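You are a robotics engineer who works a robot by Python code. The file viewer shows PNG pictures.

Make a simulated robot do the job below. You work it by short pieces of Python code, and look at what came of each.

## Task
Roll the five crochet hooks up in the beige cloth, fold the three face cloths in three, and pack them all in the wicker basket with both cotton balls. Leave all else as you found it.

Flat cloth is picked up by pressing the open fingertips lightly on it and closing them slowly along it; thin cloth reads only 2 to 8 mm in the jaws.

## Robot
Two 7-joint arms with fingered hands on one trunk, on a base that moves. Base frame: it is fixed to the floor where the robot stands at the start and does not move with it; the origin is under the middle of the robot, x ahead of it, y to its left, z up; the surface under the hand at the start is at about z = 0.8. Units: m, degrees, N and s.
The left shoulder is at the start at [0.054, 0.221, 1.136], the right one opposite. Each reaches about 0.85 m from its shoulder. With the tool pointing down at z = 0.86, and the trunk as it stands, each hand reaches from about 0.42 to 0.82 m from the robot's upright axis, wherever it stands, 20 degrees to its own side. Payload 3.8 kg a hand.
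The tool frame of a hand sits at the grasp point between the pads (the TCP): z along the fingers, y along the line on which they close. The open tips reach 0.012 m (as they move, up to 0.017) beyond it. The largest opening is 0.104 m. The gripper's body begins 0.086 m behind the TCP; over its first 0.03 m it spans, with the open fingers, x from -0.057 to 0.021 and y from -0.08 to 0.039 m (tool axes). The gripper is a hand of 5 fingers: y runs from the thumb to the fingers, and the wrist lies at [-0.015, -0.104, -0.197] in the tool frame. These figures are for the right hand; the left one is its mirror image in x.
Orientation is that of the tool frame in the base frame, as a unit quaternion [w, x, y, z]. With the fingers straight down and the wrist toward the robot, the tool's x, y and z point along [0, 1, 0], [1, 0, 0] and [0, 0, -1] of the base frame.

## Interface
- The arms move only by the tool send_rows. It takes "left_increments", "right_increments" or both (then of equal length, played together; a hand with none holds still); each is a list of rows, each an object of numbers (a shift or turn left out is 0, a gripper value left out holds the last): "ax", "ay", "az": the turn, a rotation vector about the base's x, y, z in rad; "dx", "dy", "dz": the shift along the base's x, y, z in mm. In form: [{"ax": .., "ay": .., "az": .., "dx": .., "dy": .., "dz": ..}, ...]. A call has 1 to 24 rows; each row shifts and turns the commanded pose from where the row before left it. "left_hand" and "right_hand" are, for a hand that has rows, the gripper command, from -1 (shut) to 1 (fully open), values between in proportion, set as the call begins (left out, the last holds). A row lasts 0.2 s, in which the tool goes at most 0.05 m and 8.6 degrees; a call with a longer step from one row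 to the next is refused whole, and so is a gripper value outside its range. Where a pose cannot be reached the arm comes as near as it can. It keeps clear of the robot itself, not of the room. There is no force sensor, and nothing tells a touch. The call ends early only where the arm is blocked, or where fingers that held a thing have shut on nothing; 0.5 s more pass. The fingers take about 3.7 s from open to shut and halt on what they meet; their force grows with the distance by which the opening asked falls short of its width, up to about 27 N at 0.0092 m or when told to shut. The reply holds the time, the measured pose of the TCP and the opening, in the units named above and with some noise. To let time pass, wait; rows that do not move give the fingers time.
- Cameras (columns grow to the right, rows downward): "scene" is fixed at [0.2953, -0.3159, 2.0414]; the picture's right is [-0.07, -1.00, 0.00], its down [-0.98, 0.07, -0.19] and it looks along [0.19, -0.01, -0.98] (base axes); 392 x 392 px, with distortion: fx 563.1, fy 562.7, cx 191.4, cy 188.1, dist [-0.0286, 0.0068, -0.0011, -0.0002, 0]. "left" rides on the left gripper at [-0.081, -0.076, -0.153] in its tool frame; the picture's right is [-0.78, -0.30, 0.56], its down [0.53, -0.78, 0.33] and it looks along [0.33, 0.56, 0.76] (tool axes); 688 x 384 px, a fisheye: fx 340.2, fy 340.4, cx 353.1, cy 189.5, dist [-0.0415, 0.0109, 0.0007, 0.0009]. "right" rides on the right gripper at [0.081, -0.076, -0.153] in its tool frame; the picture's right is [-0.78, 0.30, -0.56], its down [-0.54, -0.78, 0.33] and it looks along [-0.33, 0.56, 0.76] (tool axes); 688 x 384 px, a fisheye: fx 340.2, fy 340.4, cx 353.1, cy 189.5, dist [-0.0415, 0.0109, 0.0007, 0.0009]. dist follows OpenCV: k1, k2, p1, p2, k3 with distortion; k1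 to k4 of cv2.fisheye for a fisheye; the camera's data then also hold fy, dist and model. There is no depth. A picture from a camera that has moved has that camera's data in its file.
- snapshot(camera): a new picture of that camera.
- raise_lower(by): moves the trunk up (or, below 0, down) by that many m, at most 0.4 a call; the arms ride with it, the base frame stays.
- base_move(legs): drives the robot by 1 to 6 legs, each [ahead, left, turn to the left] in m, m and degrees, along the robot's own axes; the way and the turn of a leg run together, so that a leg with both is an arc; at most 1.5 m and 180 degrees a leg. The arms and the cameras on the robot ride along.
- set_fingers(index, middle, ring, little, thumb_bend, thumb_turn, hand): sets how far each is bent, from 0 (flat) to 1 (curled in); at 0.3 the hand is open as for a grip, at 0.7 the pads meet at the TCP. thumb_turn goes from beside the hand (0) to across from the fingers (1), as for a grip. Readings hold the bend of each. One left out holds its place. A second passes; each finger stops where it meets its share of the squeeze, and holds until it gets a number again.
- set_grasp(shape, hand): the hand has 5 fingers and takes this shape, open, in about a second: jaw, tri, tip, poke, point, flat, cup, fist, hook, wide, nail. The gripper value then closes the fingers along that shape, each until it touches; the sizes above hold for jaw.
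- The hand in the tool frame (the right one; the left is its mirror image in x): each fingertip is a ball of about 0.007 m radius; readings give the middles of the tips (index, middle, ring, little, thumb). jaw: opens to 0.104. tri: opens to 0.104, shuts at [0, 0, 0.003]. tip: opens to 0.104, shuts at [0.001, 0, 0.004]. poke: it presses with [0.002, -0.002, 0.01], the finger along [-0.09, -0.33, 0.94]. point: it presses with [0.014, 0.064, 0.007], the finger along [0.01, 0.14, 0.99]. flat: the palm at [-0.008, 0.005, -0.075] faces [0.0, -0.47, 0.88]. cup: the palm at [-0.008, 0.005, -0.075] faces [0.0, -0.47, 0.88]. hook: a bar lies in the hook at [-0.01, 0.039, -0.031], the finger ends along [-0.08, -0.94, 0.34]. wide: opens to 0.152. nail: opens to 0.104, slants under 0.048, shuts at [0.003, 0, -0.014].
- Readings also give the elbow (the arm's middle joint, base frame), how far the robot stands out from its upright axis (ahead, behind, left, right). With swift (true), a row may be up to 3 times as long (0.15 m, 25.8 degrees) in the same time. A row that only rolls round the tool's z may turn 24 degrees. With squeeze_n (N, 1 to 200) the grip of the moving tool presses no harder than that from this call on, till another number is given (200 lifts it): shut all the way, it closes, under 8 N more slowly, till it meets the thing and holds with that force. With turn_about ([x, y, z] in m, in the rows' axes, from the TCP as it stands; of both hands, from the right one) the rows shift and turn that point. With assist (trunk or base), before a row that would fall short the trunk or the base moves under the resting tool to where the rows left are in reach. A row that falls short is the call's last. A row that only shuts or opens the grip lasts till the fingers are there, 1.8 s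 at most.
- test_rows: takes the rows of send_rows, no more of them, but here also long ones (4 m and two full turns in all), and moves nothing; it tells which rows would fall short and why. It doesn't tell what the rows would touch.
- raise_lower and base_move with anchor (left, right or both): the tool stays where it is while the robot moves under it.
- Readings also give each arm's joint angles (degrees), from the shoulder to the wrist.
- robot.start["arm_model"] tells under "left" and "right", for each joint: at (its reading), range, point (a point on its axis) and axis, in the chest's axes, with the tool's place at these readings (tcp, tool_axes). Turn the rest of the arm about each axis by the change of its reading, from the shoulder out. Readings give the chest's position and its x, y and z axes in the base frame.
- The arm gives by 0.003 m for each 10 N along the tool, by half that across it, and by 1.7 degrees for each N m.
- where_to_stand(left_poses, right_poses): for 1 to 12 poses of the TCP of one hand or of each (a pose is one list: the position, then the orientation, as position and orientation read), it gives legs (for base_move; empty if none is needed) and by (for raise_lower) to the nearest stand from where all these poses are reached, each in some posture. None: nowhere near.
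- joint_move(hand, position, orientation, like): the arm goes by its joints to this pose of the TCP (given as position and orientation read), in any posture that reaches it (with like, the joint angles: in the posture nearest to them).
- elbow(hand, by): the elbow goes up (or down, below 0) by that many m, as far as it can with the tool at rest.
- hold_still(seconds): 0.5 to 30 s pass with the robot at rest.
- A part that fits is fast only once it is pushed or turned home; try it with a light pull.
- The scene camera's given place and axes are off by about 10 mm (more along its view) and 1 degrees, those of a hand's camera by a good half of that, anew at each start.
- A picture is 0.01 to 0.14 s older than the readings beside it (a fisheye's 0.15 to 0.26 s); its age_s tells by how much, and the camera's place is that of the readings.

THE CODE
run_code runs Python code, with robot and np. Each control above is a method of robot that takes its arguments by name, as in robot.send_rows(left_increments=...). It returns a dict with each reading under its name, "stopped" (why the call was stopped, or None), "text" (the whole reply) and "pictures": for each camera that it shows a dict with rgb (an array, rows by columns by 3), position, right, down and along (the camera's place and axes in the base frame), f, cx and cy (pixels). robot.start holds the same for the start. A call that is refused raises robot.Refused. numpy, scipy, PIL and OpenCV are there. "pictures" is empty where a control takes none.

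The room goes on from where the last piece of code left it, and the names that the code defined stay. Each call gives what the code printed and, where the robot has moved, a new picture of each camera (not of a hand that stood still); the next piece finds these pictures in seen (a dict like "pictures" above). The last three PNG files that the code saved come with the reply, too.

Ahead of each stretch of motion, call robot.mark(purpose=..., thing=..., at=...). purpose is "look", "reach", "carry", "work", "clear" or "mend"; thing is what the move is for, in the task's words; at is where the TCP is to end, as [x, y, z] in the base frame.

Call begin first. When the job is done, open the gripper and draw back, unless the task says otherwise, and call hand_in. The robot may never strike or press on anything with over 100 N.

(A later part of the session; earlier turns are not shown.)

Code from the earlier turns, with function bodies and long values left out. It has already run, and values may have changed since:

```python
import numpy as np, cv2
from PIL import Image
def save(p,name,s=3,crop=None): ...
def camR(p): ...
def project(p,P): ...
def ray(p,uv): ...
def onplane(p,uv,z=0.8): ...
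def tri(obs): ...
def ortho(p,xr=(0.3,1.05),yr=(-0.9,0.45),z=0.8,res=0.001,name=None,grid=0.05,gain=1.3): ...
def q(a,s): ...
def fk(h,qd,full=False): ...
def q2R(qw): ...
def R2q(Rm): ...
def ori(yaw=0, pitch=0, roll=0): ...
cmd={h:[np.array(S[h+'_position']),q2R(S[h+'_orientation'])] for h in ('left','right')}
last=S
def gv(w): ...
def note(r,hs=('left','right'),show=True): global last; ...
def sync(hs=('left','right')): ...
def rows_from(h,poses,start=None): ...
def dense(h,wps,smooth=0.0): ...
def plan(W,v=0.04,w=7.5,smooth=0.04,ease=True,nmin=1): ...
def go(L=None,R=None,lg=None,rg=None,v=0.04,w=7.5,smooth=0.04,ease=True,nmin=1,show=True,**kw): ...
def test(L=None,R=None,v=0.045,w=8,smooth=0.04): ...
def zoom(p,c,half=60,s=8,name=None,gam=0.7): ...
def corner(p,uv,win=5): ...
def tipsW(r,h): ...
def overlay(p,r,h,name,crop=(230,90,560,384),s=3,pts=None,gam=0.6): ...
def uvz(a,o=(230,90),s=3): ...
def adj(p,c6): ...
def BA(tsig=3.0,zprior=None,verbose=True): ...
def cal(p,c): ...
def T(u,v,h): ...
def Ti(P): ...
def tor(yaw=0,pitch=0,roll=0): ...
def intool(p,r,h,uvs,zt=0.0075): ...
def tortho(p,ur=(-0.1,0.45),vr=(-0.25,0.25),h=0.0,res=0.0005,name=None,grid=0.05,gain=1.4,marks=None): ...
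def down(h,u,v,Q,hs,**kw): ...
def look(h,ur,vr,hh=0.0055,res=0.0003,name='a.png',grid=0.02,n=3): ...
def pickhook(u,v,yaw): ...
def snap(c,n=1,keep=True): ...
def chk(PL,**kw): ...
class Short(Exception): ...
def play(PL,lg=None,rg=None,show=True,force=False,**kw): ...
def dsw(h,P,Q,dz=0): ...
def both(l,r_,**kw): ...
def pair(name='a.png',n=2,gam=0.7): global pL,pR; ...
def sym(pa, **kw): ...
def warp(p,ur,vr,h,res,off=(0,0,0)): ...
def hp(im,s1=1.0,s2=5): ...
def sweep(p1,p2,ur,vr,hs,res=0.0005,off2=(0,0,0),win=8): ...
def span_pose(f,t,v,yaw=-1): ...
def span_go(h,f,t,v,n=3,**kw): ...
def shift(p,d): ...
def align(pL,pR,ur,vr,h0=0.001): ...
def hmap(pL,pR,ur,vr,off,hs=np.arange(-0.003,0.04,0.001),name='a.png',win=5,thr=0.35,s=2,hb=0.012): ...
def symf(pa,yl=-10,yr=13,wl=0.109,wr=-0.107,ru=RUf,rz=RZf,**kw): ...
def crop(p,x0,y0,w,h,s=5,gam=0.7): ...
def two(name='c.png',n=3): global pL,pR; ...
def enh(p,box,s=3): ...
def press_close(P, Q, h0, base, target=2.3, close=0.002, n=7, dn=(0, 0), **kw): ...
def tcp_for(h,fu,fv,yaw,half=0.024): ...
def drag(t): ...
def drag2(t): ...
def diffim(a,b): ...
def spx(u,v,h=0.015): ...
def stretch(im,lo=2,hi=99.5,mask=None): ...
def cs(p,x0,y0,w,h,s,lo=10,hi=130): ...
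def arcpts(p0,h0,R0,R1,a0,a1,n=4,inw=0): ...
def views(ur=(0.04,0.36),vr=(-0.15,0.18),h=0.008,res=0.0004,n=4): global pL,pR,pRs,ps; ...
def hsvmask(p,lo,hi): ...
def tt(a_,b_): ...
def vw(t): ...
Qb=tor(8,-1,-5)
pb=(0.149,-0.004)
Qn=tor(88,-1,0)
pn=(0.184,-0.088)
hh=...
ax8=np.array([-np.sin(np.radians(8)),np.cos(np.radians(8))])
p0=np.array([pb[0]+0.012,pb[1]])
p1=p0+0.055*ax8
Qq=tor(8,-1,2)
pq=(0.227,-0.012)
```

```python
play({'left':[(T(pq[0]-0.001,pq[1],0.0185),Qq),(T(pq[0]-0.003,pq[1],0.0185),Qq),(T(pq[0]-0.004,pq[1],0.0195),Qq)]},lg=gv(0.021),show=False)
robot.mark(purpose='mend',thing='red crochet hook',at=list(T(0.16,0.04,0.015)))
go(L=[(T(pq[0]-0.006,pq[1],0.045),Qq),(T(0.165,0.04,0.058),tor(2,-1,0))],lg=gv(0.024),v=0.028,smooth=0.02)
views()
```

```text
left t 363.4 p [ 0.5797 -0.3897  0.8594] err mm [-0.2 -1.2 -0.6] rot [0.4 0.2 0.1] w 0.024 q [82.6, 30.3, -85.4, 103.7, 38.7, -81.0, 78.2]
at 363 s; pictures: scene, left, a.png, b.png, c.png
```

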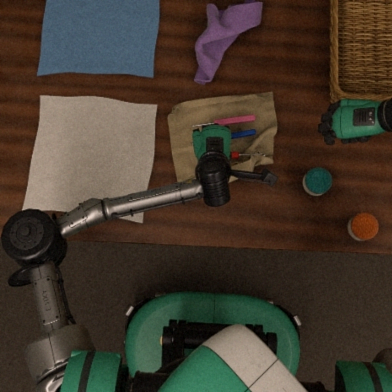

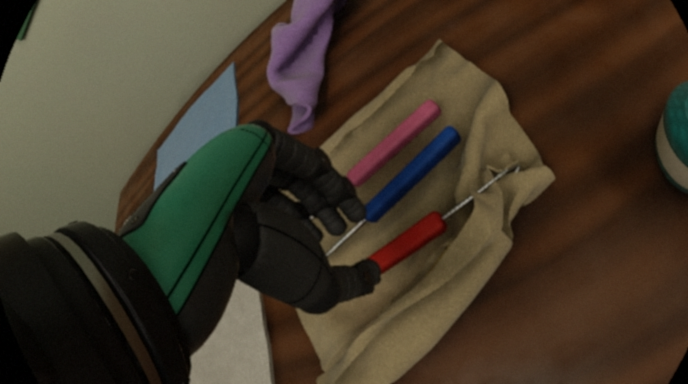

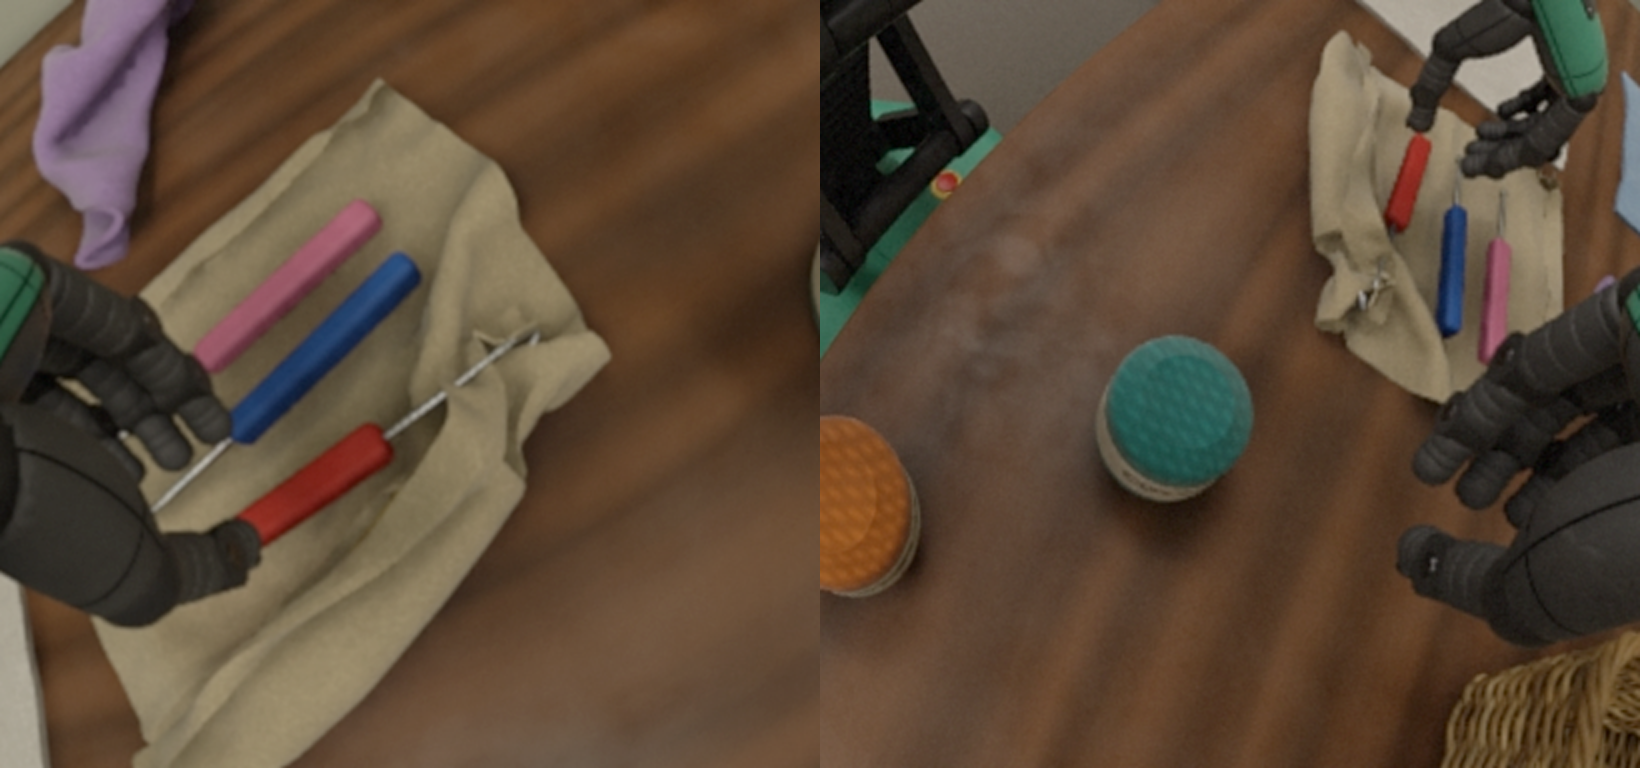

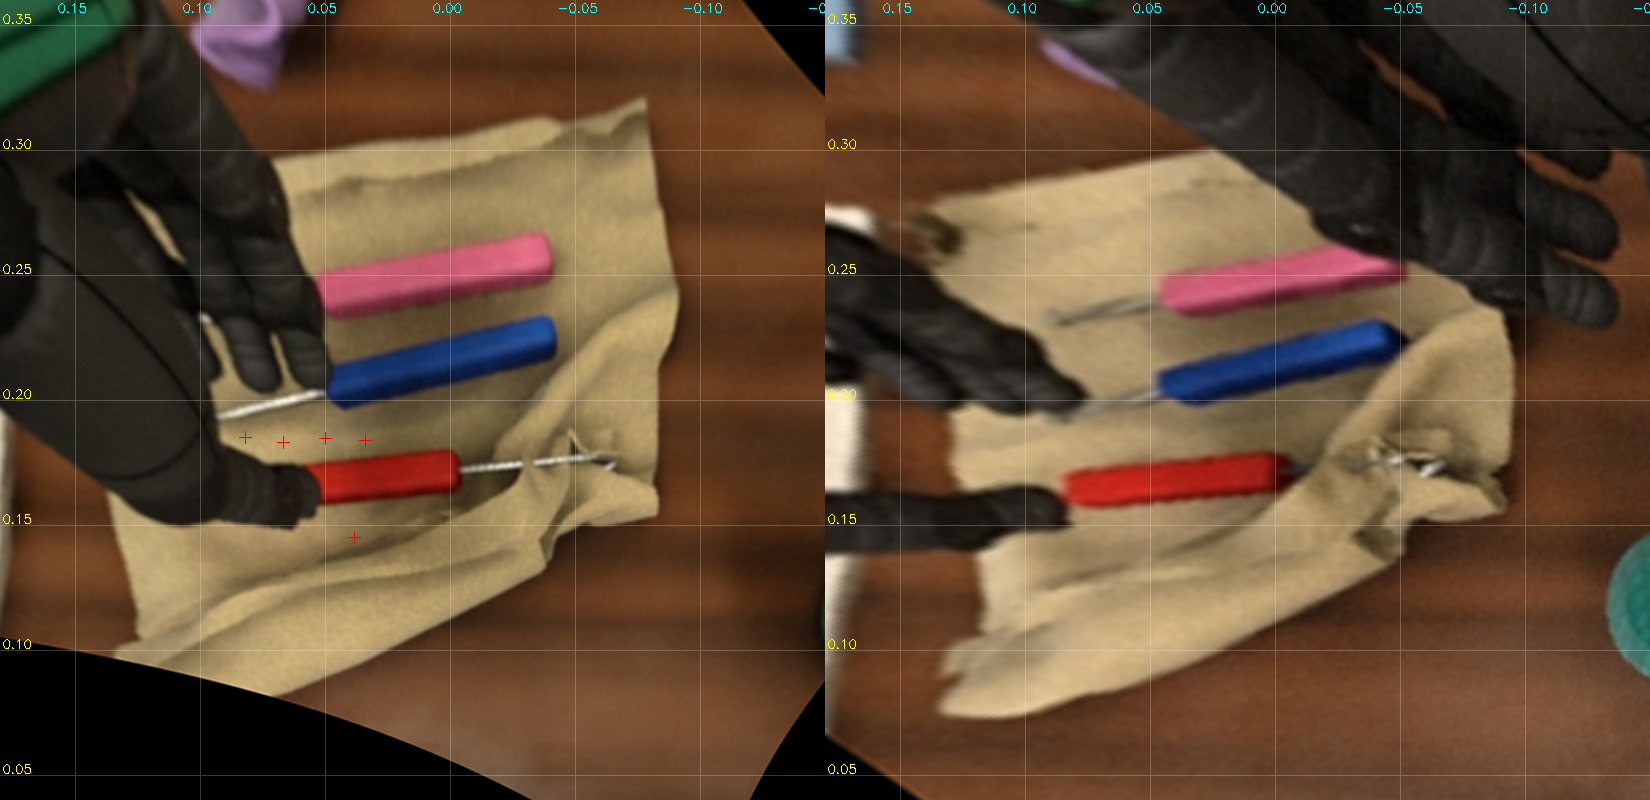

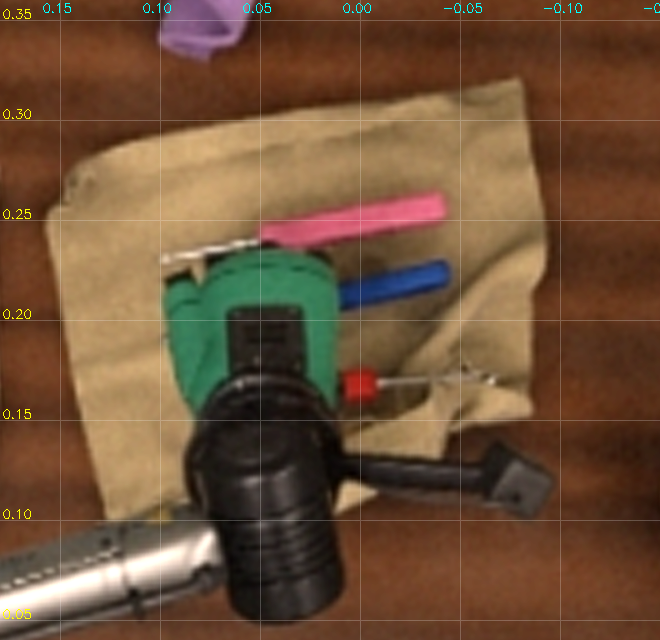

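```python
Qd=tor(4,-1,0); pd_=(0.166,0.038); pn=(0.19,-0.088)
robot.mark(purpose='mend',thing='red crochet hook',at=list(T(*pd_,0.0145)))
go(L=[(T(*pd_,0.04),Qd),(T(*pd_,0.025),Qd),(T(*pd_,0.0148),Qd)],R=[(T(0.19,-0.12,0.07),Qn),(T(0.19,-0.092,0.03),Qn),(T(*pn,0.006),Qn)],lg=gv(0.028),v=0.028,smooth=0.015)
play({'left':[(T(*pd_,0.0148),Qd)]*4,'right':[(T(*pn,0.001),Qn)]+[(T(*pn,-0.0005),Qn)]*3},lg=-1,squeeze_n=14); print(last['left_fingertips'])
pair('a.png')
```

```text
left t 365.5 p [ 0.5814 -0.3912  0.8171] err mm [ 0.8 -0.6  0.3] rot [0.3 0.1 0.1] w 0.0281 q [78.6, 28.5, -87.4, 100.3, 33.8, -78.8, 81.1]
right t 365.5 p [ 0.5862 -0.5184  0.8086] err mm [-1.3  0.3  0.6] rot [-0.2 -0.   0.2] w 0.0119 q [57.4, 24.9, -41.0, 70.5, 78.9, -81.6, -62.9]
left t 366.8 p [ 0.5809 -0.3912  0.8164] err mm [ 0.3 -0.6 -0.4] rot [0.4 0.2 0.1] w 0.0116 q [78.5, 28.5, -87.4, 100.3, 33.8, -78.7, 81.1]
right t 366.8 p [ 0.586  -0.5184  0.8041] err mm [-1.5  0.3  2.6] rot [-0.2 -0.   0.1] w 0.0122 q [57.1, 24.7, -41.1, 69.9, 78.8, -81.2, -63.4]
[[-0.0059, 0.0099, 0.0045], [0.0112, 0.01, 0.003], [0.0269, 0.0077, 0.0011], [0.0431, 0.0071, -0.0124], [-0.0001, -0.0165, 0.0031]]
at 367 s; pictures: scene, right, left, a.png
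```

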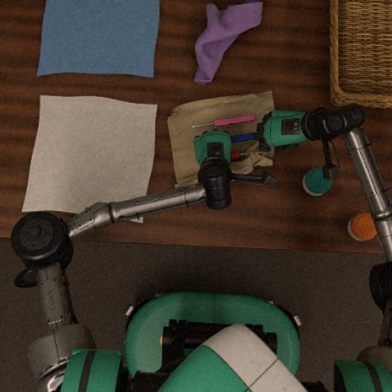

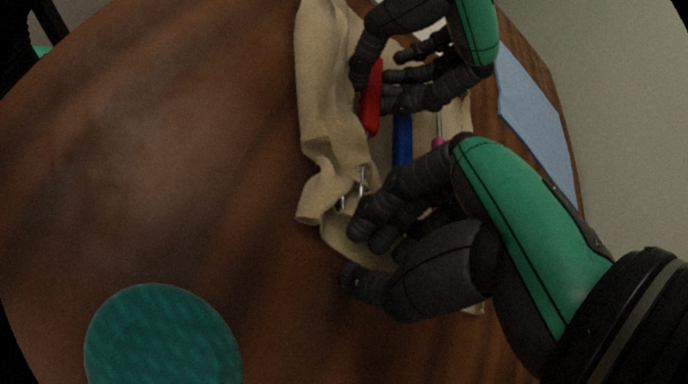

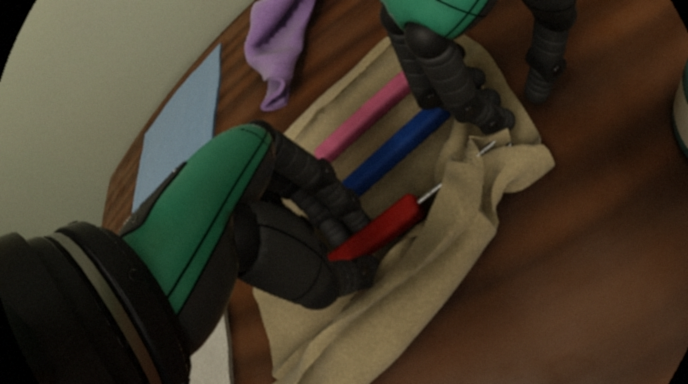

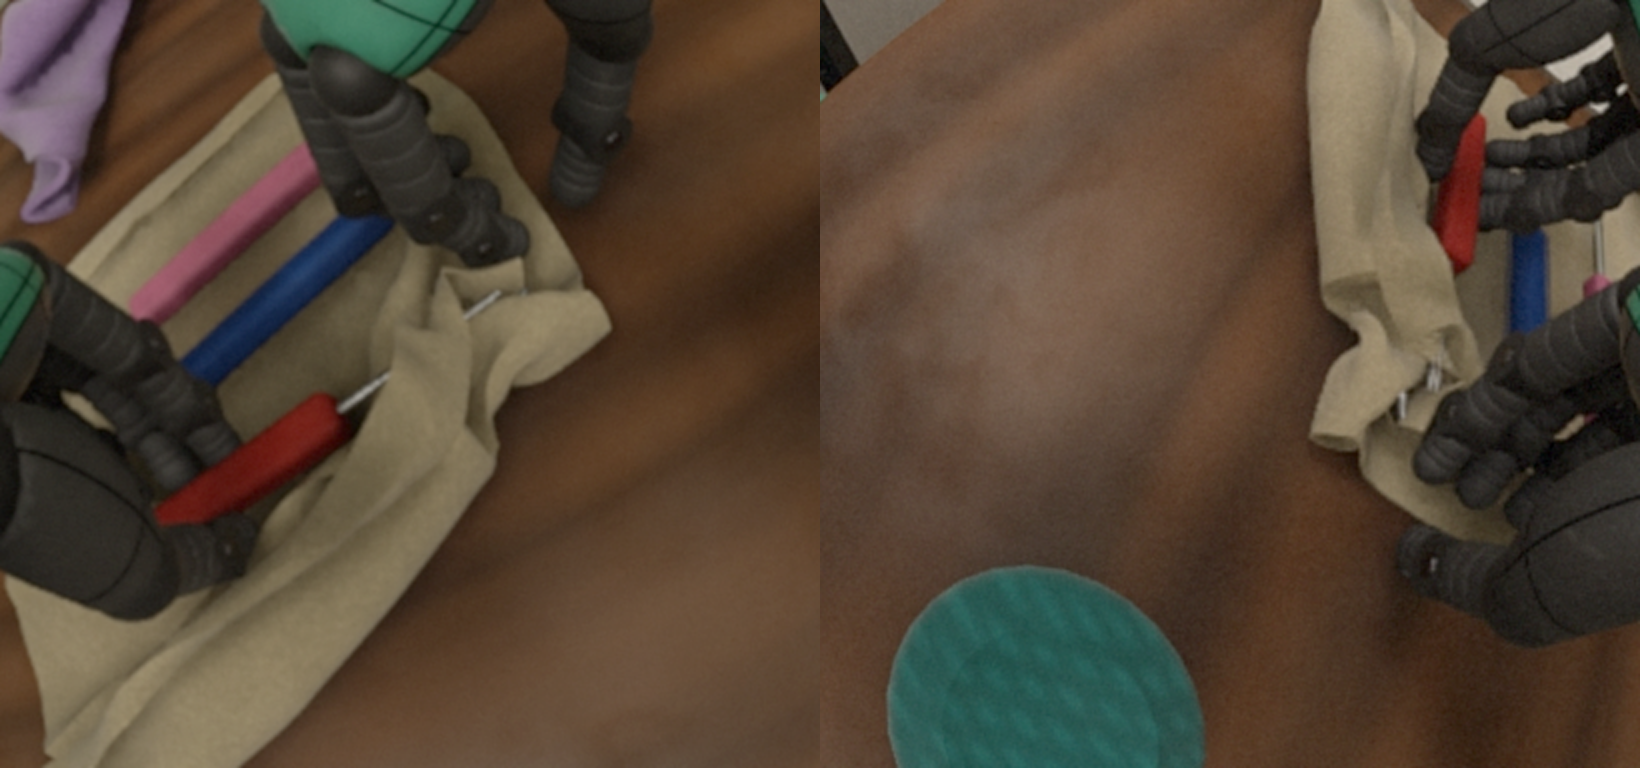

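```python
a4=np.array([-np.sin(np.radians(3)),np.cos(np.radians(3))]); p0=np.array(pd_); p1=p0+0.052*a4
robot.mark(purpose='mend',thing='red crochet hook',at=list(T(*p1,0.024)))
go(L=[(T(*(p0+0.008*a4),0.02),Qd),(T(*p1,0.024),Qd)],v=0.008,smooth=0.006); print(last['left_fingertips'])
pair('a.png')
```

```text
left t 369.2 p [ 0.5848 -0.3395  0.8262] err mm [-0.1 -0.7  0.2] rot [ 0.3  0.1 -0.1] w 0.0078 q [78.9, 38.1, -86.7, 106.6, 35.4, -76.4, 78.6]
[[-0.0056, 0.0113, 0.0043], [0.0116, 0.0087, 0.0047], [0.0267, 0.007, -0.0001], [0.0431, 0.0071, -0.0124], [-0.0022, -0.0133, 0.0026]]
at 369 s; pictures: scene, left, a.png
```

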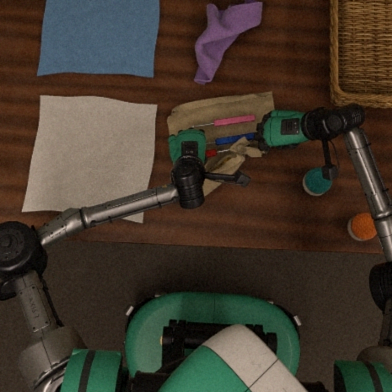

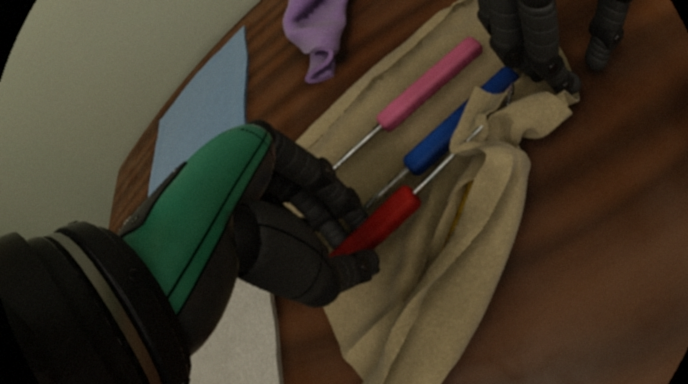

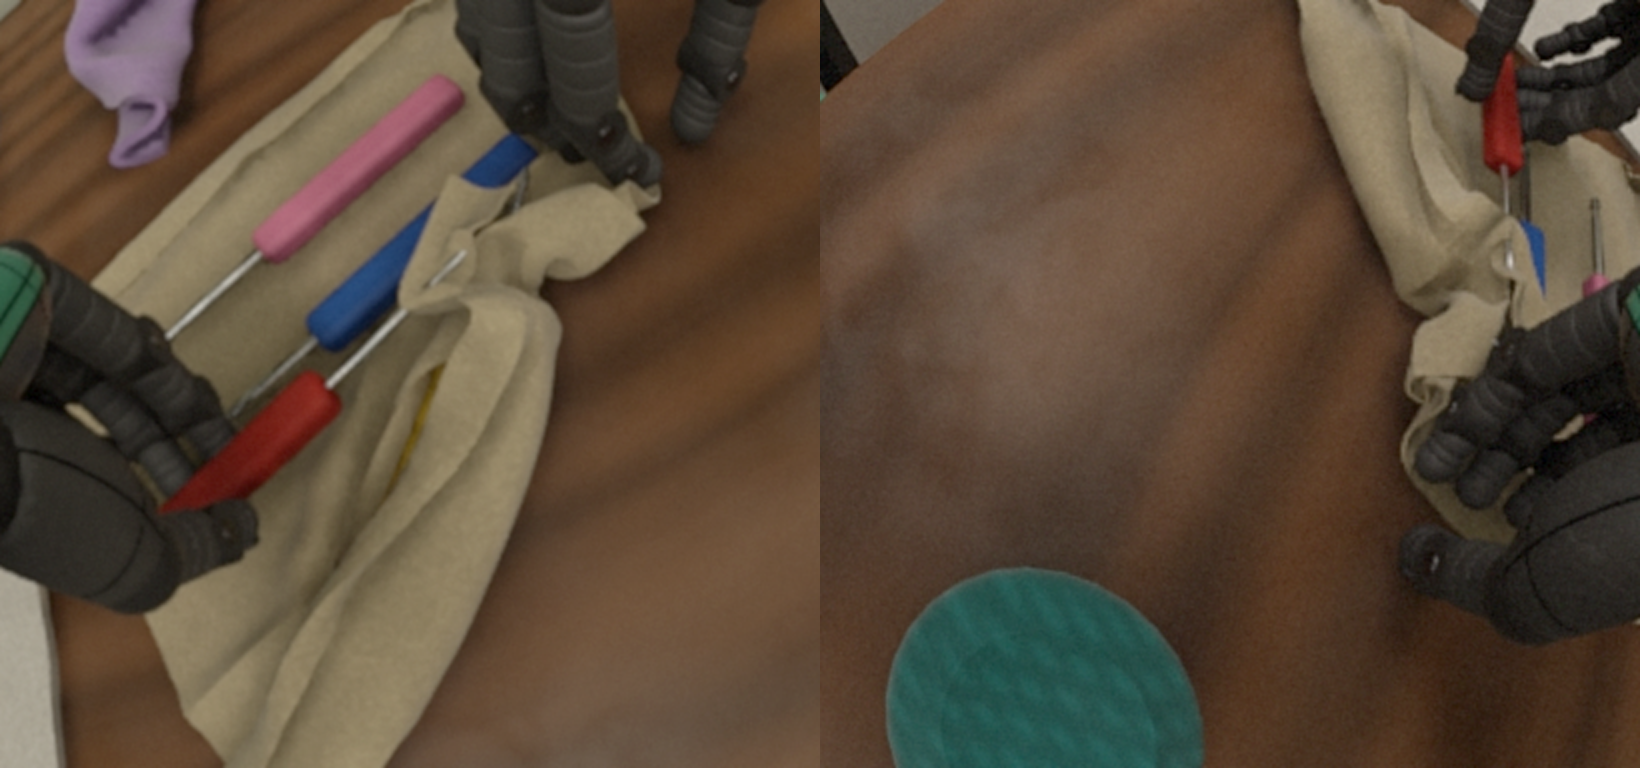

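```python
p2=p1+0.03*a4
go(L=[(T(*p2,0.024),Qd)],v=0.007); print(last['left_fingertips'])
pair('a.png')
```

```text
left t 372.9 p [ 0.5876 -0.3092  0.8253] err mm [ 0.3 -0.3 -0.7] rot [ 0.3  0.1 -0.1] w 0.007 q [78.2, 43.5, -86.1, 109.1, 35.6, -74.2, 76.7]
[[-0.0056, 0.0113, 0.0043], [0.0121, 0.0089, 0.0044], [0.0267, 0.007, -0.0001], [0.0429, 0.0059, -0.0113], [-0.0022, -0.0133, 0.0026]]
at 373 s; pictures: scene, left, a.png
```

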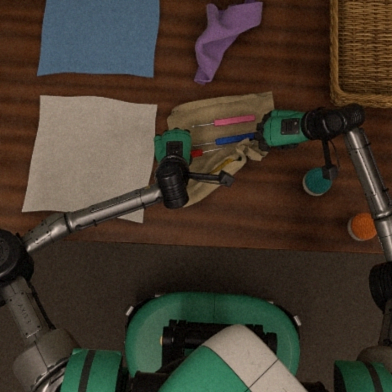

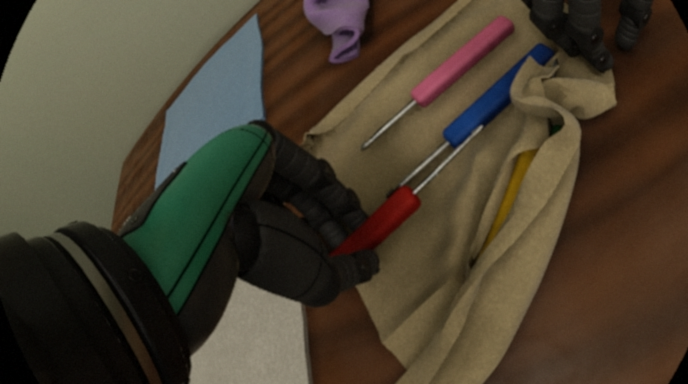

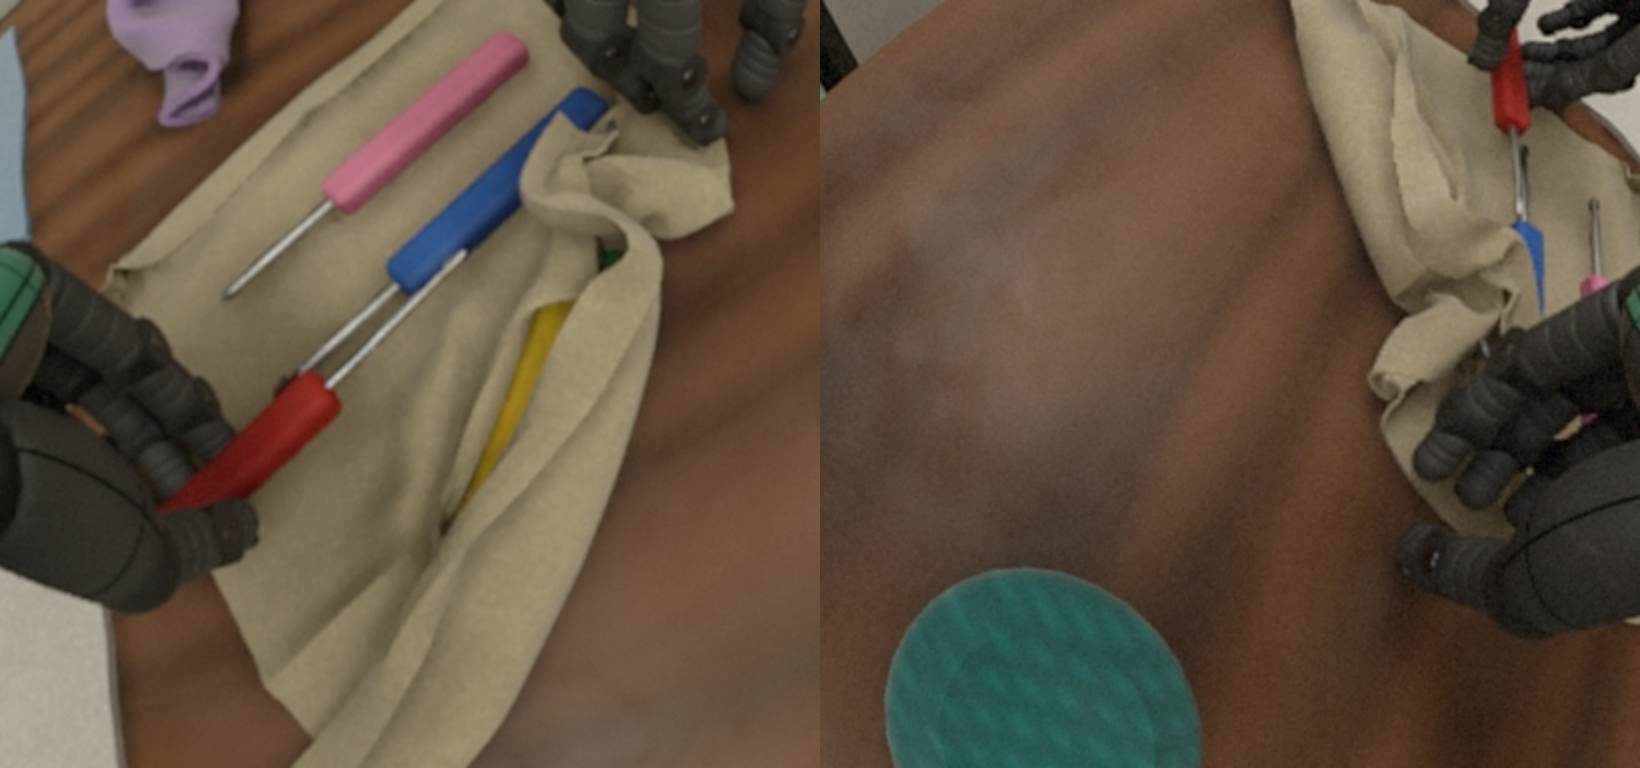

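```python
Qq=tor(10,-1,0); pq=(0.2225,0.058)
robot.mark(purpose='carry',thing='red crochet hook',at=list(T(*pq,0.026)))
go(L=[(T(0.17,0.118,0.05),Qd),(T(0.21,0.085,0.055),Qq),(T(*pq,0.04),Qq),(T(*pq,0.028),Qq)],
   R=[(T(0.19,-0.095,0.04),Qn),(T(0.185,-0.145,0.085),tor(75,-1,0)),(T(0.18,-0.16,0.095),tor(68,-1,0)),(T(0.18,-0.16,0.095),tor(66,-1,0))],v=0.03,smooth=0.015)
views()
```

```text
left t 375.1 p [ 0.6399 -0.3794  0.8296] err mm [ 0.6 -1.1 -0.4] rot [ 0.1  0.  -0.2] w 0.0076 q [80.4, 25.3, -85.1, 88.2, 36.5, -76.8, 78.3]
right t 375.1 p [ 0.5672 -0.5882  0.8975] err mm [-0.7  0.5  0.5] rot [-0.3  0.  -0.1] w 0.0108 q [54.3, 39.9, -33.2, 90.7, 78.1, -80.5, -36.4]
at 375 s; pictures: scene, right, left, a.png, b.png, c.png
```

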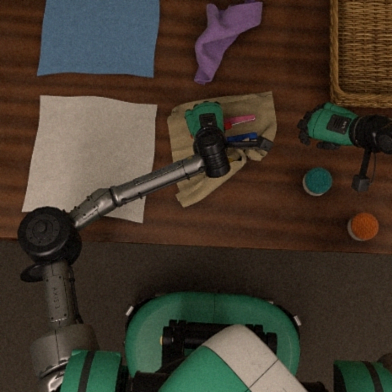

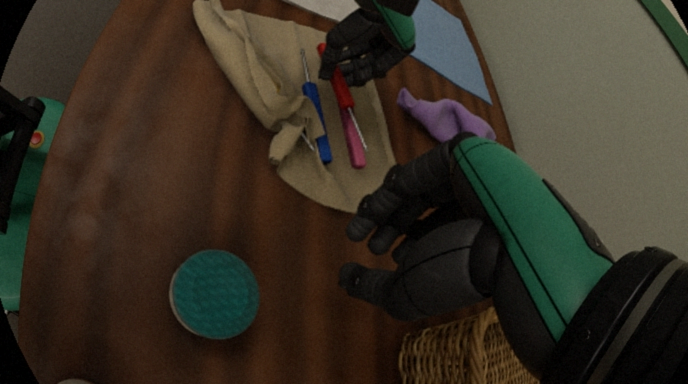

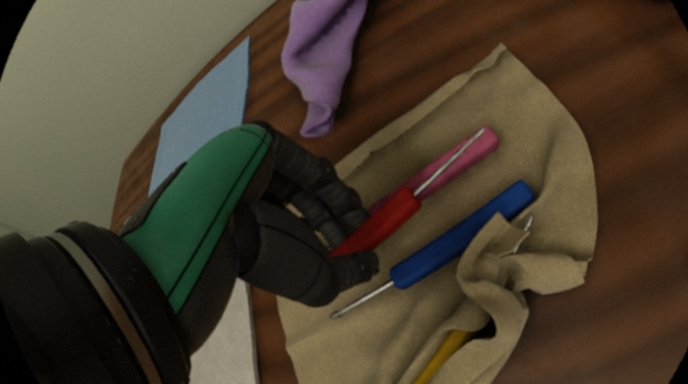

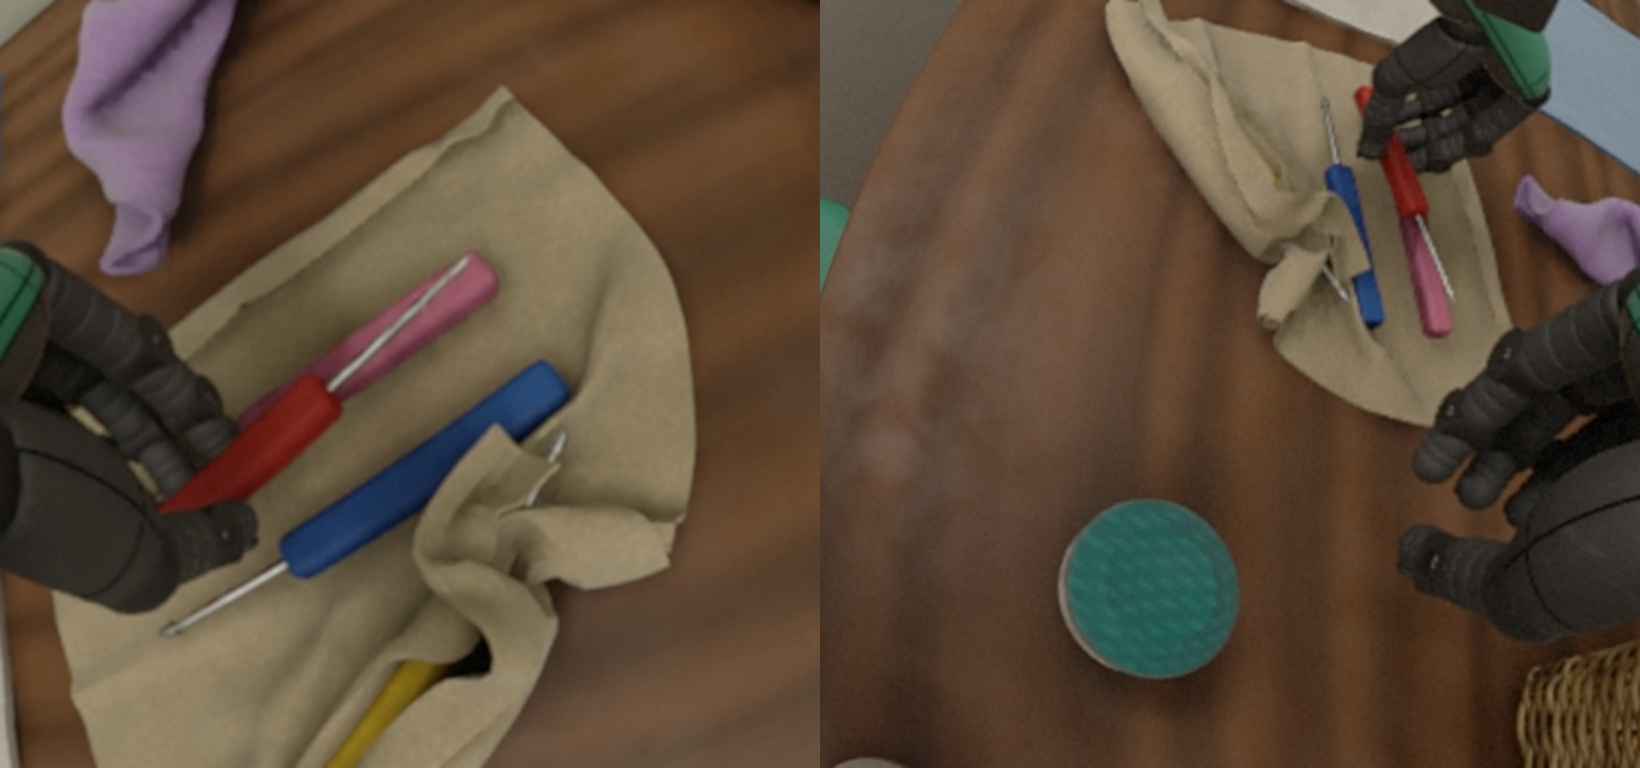

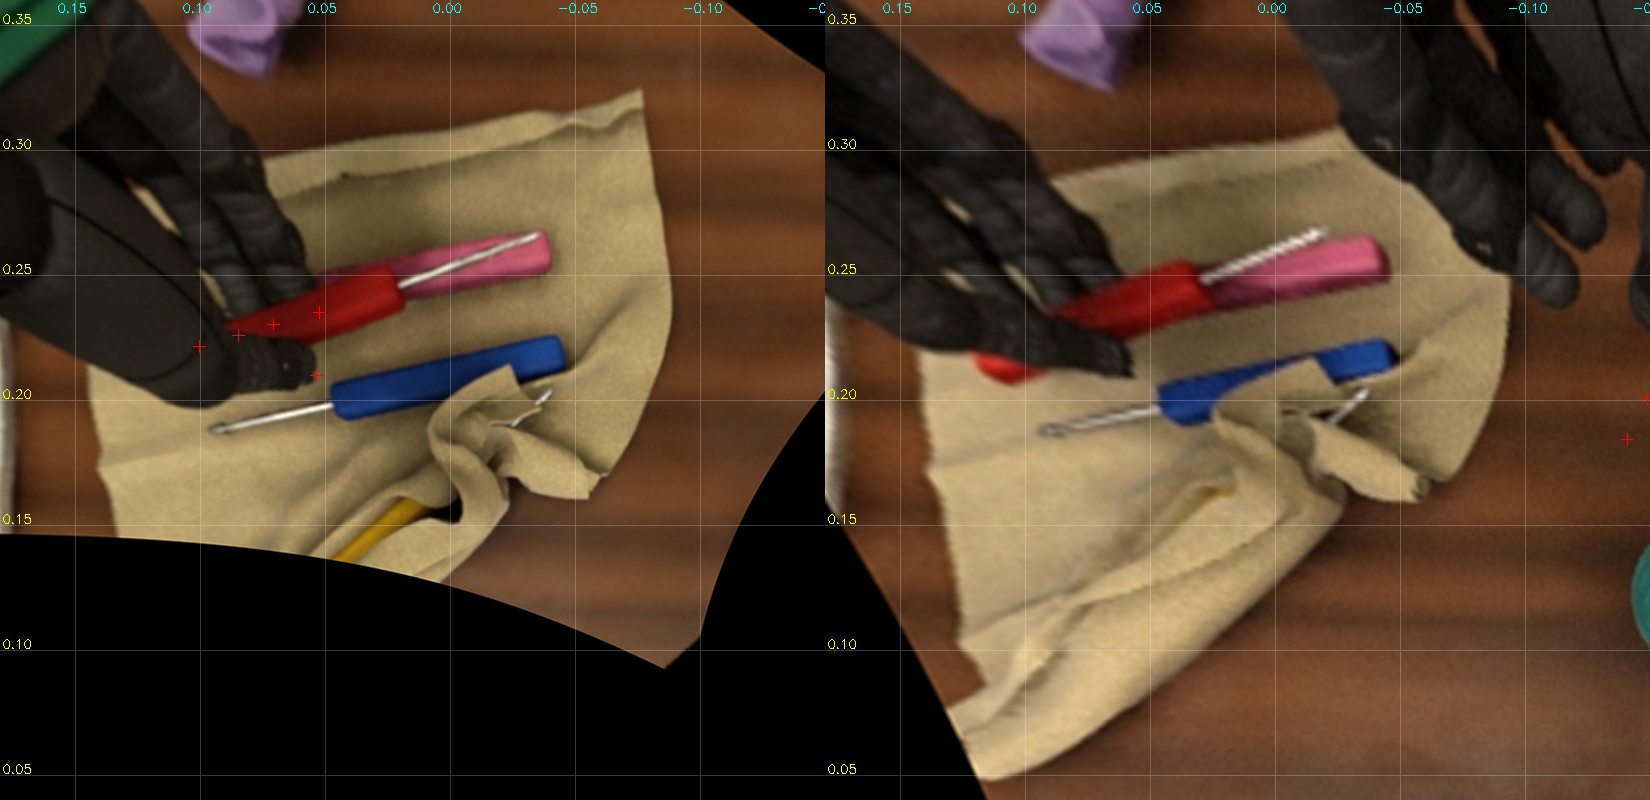

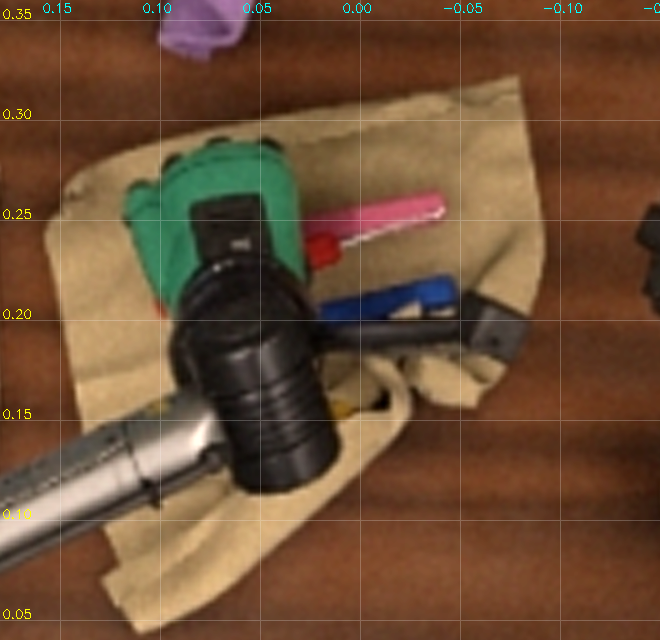

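```python
Qq=tor(1,-1,0); pq=(0.2205,0.06)
go(L=[(T(*pq,0.024),Qq),(T(*pq,0.0175),Qq)],v=0.01,smooth=0.005,show=False)
play({'left':[(T(*pq,0.0175),Qq)]*3},lg=gv(0.019),show=False)
robot.mark(purpose='reach',thing='beige cloth',at=list(T(0.14,0.10,0.07)))
go(L=[(T(pq[0]-0.002,pq[1],0.045),Qq),(T(0.14,0.11,0.075),tor(-10,-1,0))],v=0.03,smooth=0.02)
views(ur=(0.0,0.34))
```

```text
left t 379.6 p [ 0.5653 -0.3164  0.8767] err mm [ 0.8 -0.7 -0.3] rot [0.2 0.2 0.1] w 0.0184 q [83.1, 48.9, -84.0, 116.6, 44.9, -70.2, 63.5]
at 380 s; pictures: scene, left, a.png, b.png, c.png
```

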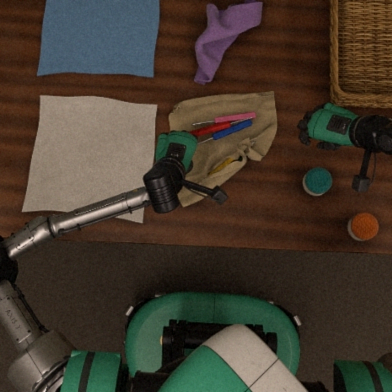

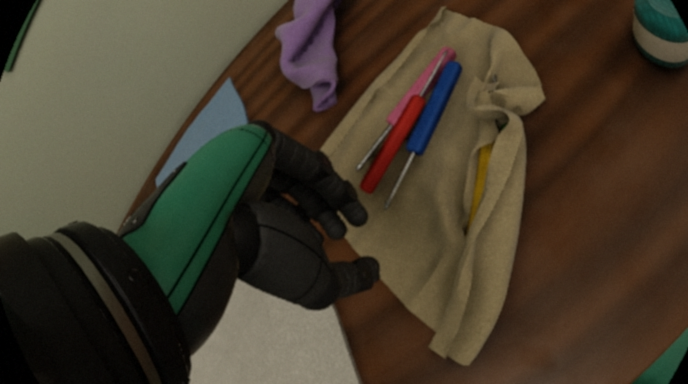

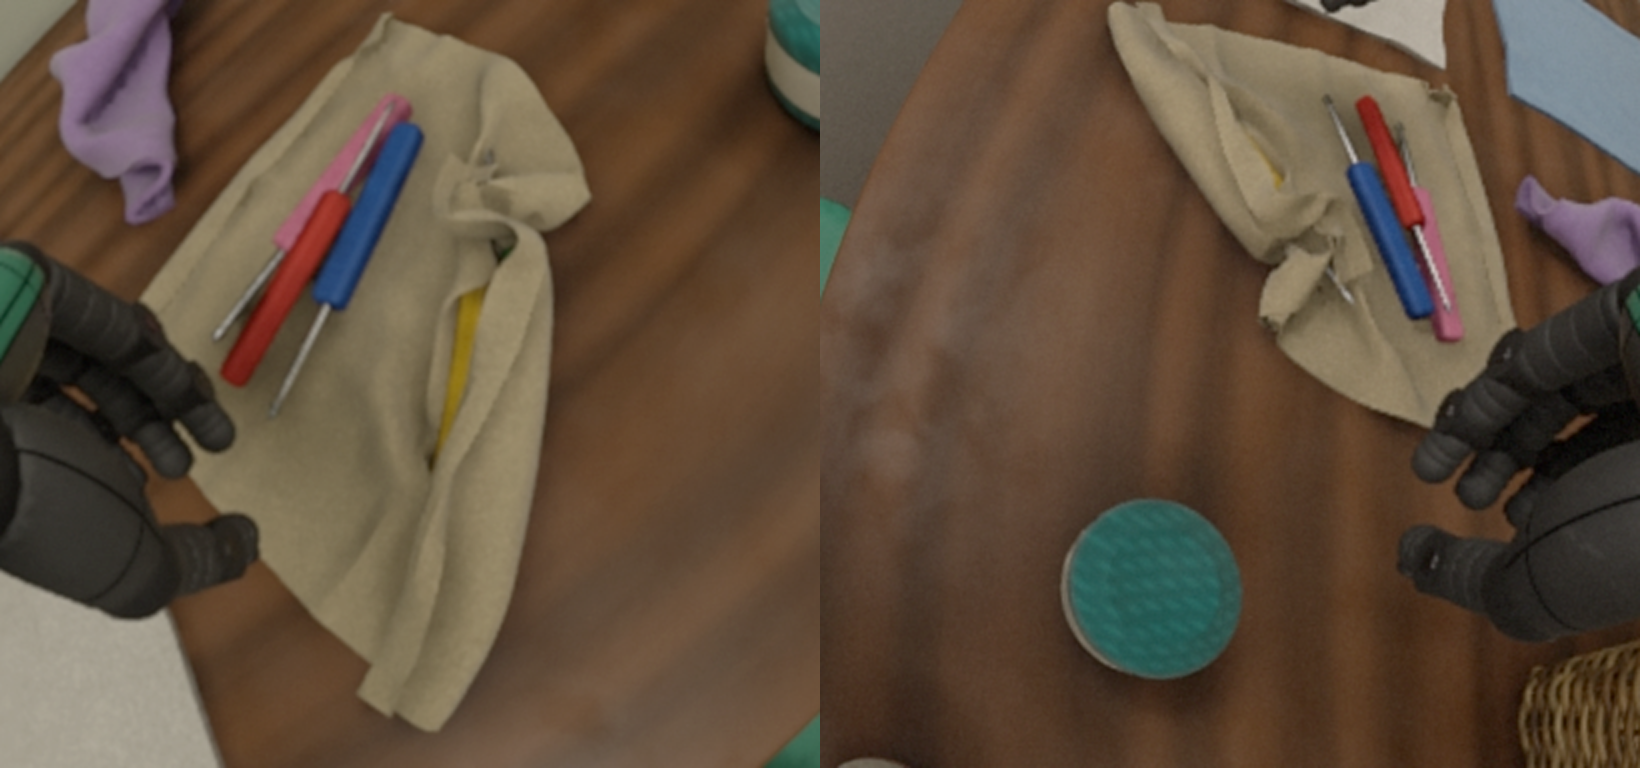

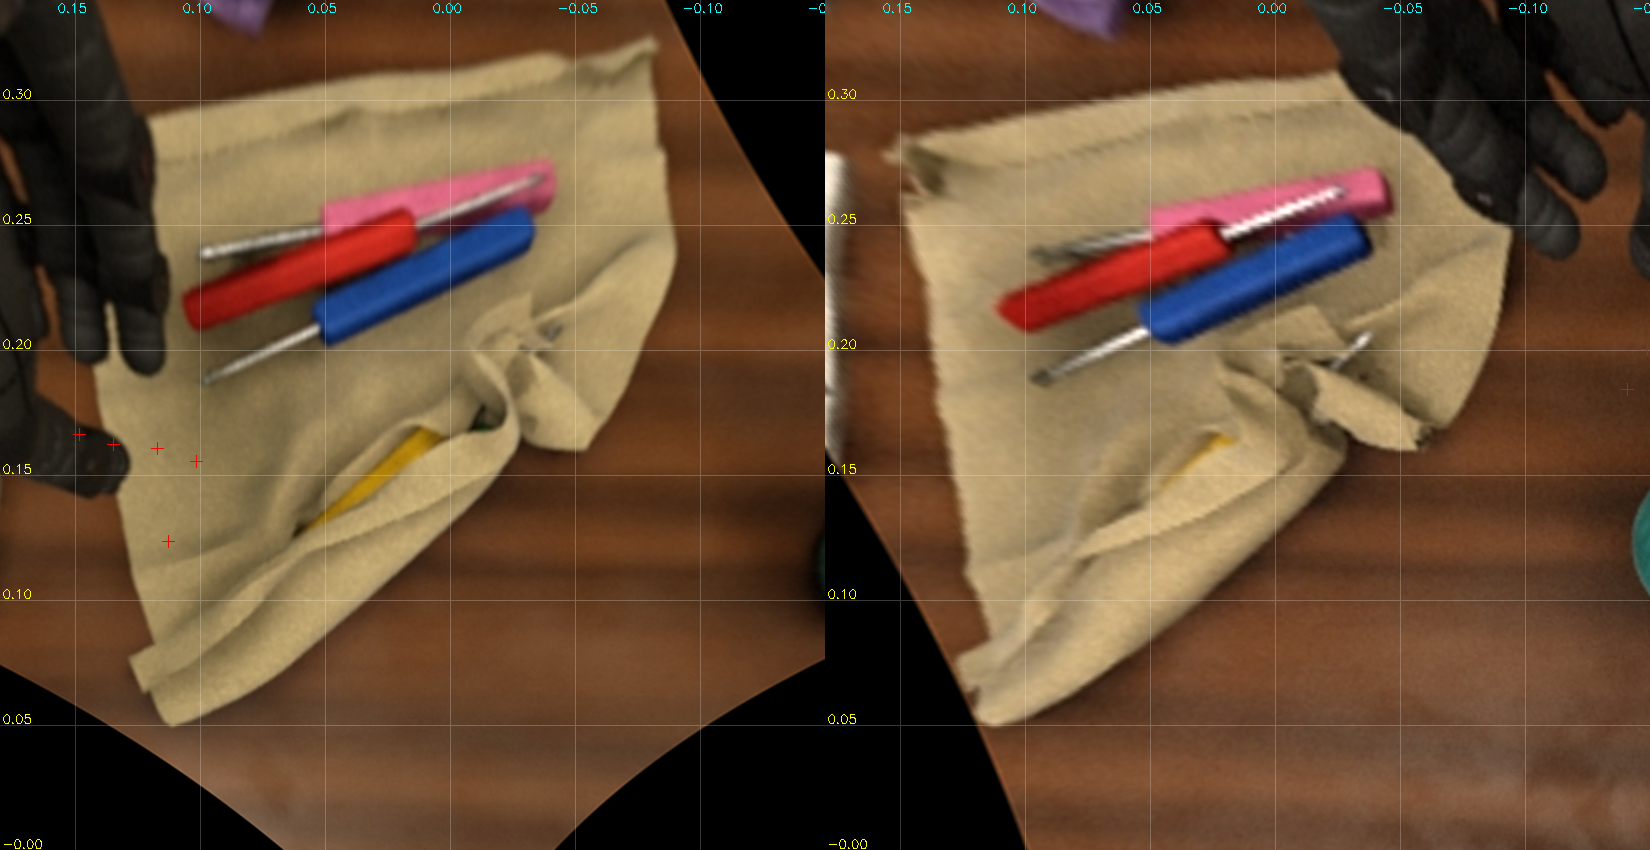

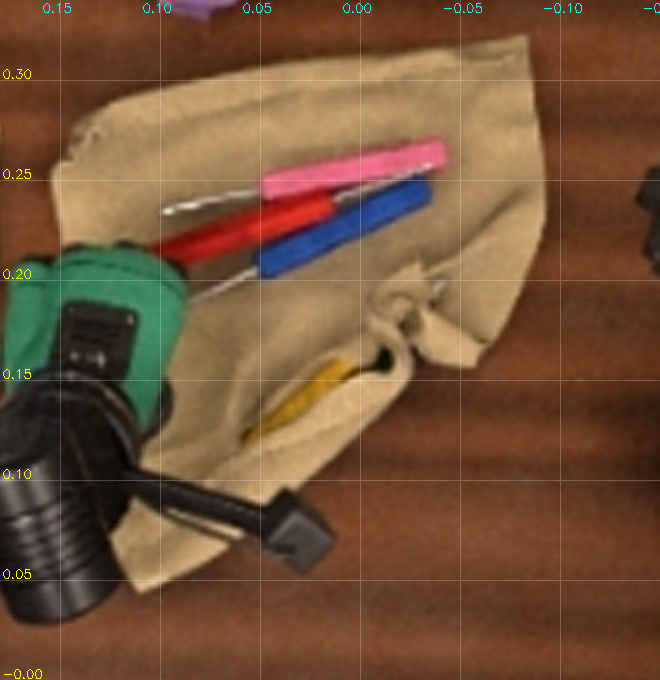

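```python
pL=cal(snap('left',8),'left'); pR=cal(snap('right',8),'right'); pRs=shift(pR,(0.0055,0.003,0.0055))
def cg(p,x0,y0,w,h,s,lo=5,hi=150):
    im=cs(p,x0,y0,w,h,s,lo,hi)
    for x in range((x0//10+1)*10,x0+w,10): cv2.line(im,(int((x-x0+.5)*s),0),(int((x-x0+.5)*s),8),(0,255,255),1); cv2.putText(im,str(x),(int((x-x0)*s)-10,22),0,0.42,(0,255,255),1)
    for y in range((y0//10+1)*10,y0+h,10): cv2.line(im,(0,int((y-y0+.5)*s)),(8,int((y-y0+.5)*s)),(0,255,255),1); cv2.putText(im,str(y),(10,int((y-y0)*s)+6),0,0.42,(0,255,255),1)
    return im
Image.fromarray(np.hstack([cg(pL,450,50,110,130,7),cg(pR,230,60,110,130,7)])).save('a.png')
Image.fromarray(np.hstack([cg(pL,410,150,130,220,4),cg(pR,180,0,170,220,4)])).save('b.png')
```

```text
at 380 s; pictures: a.png, b.png
```

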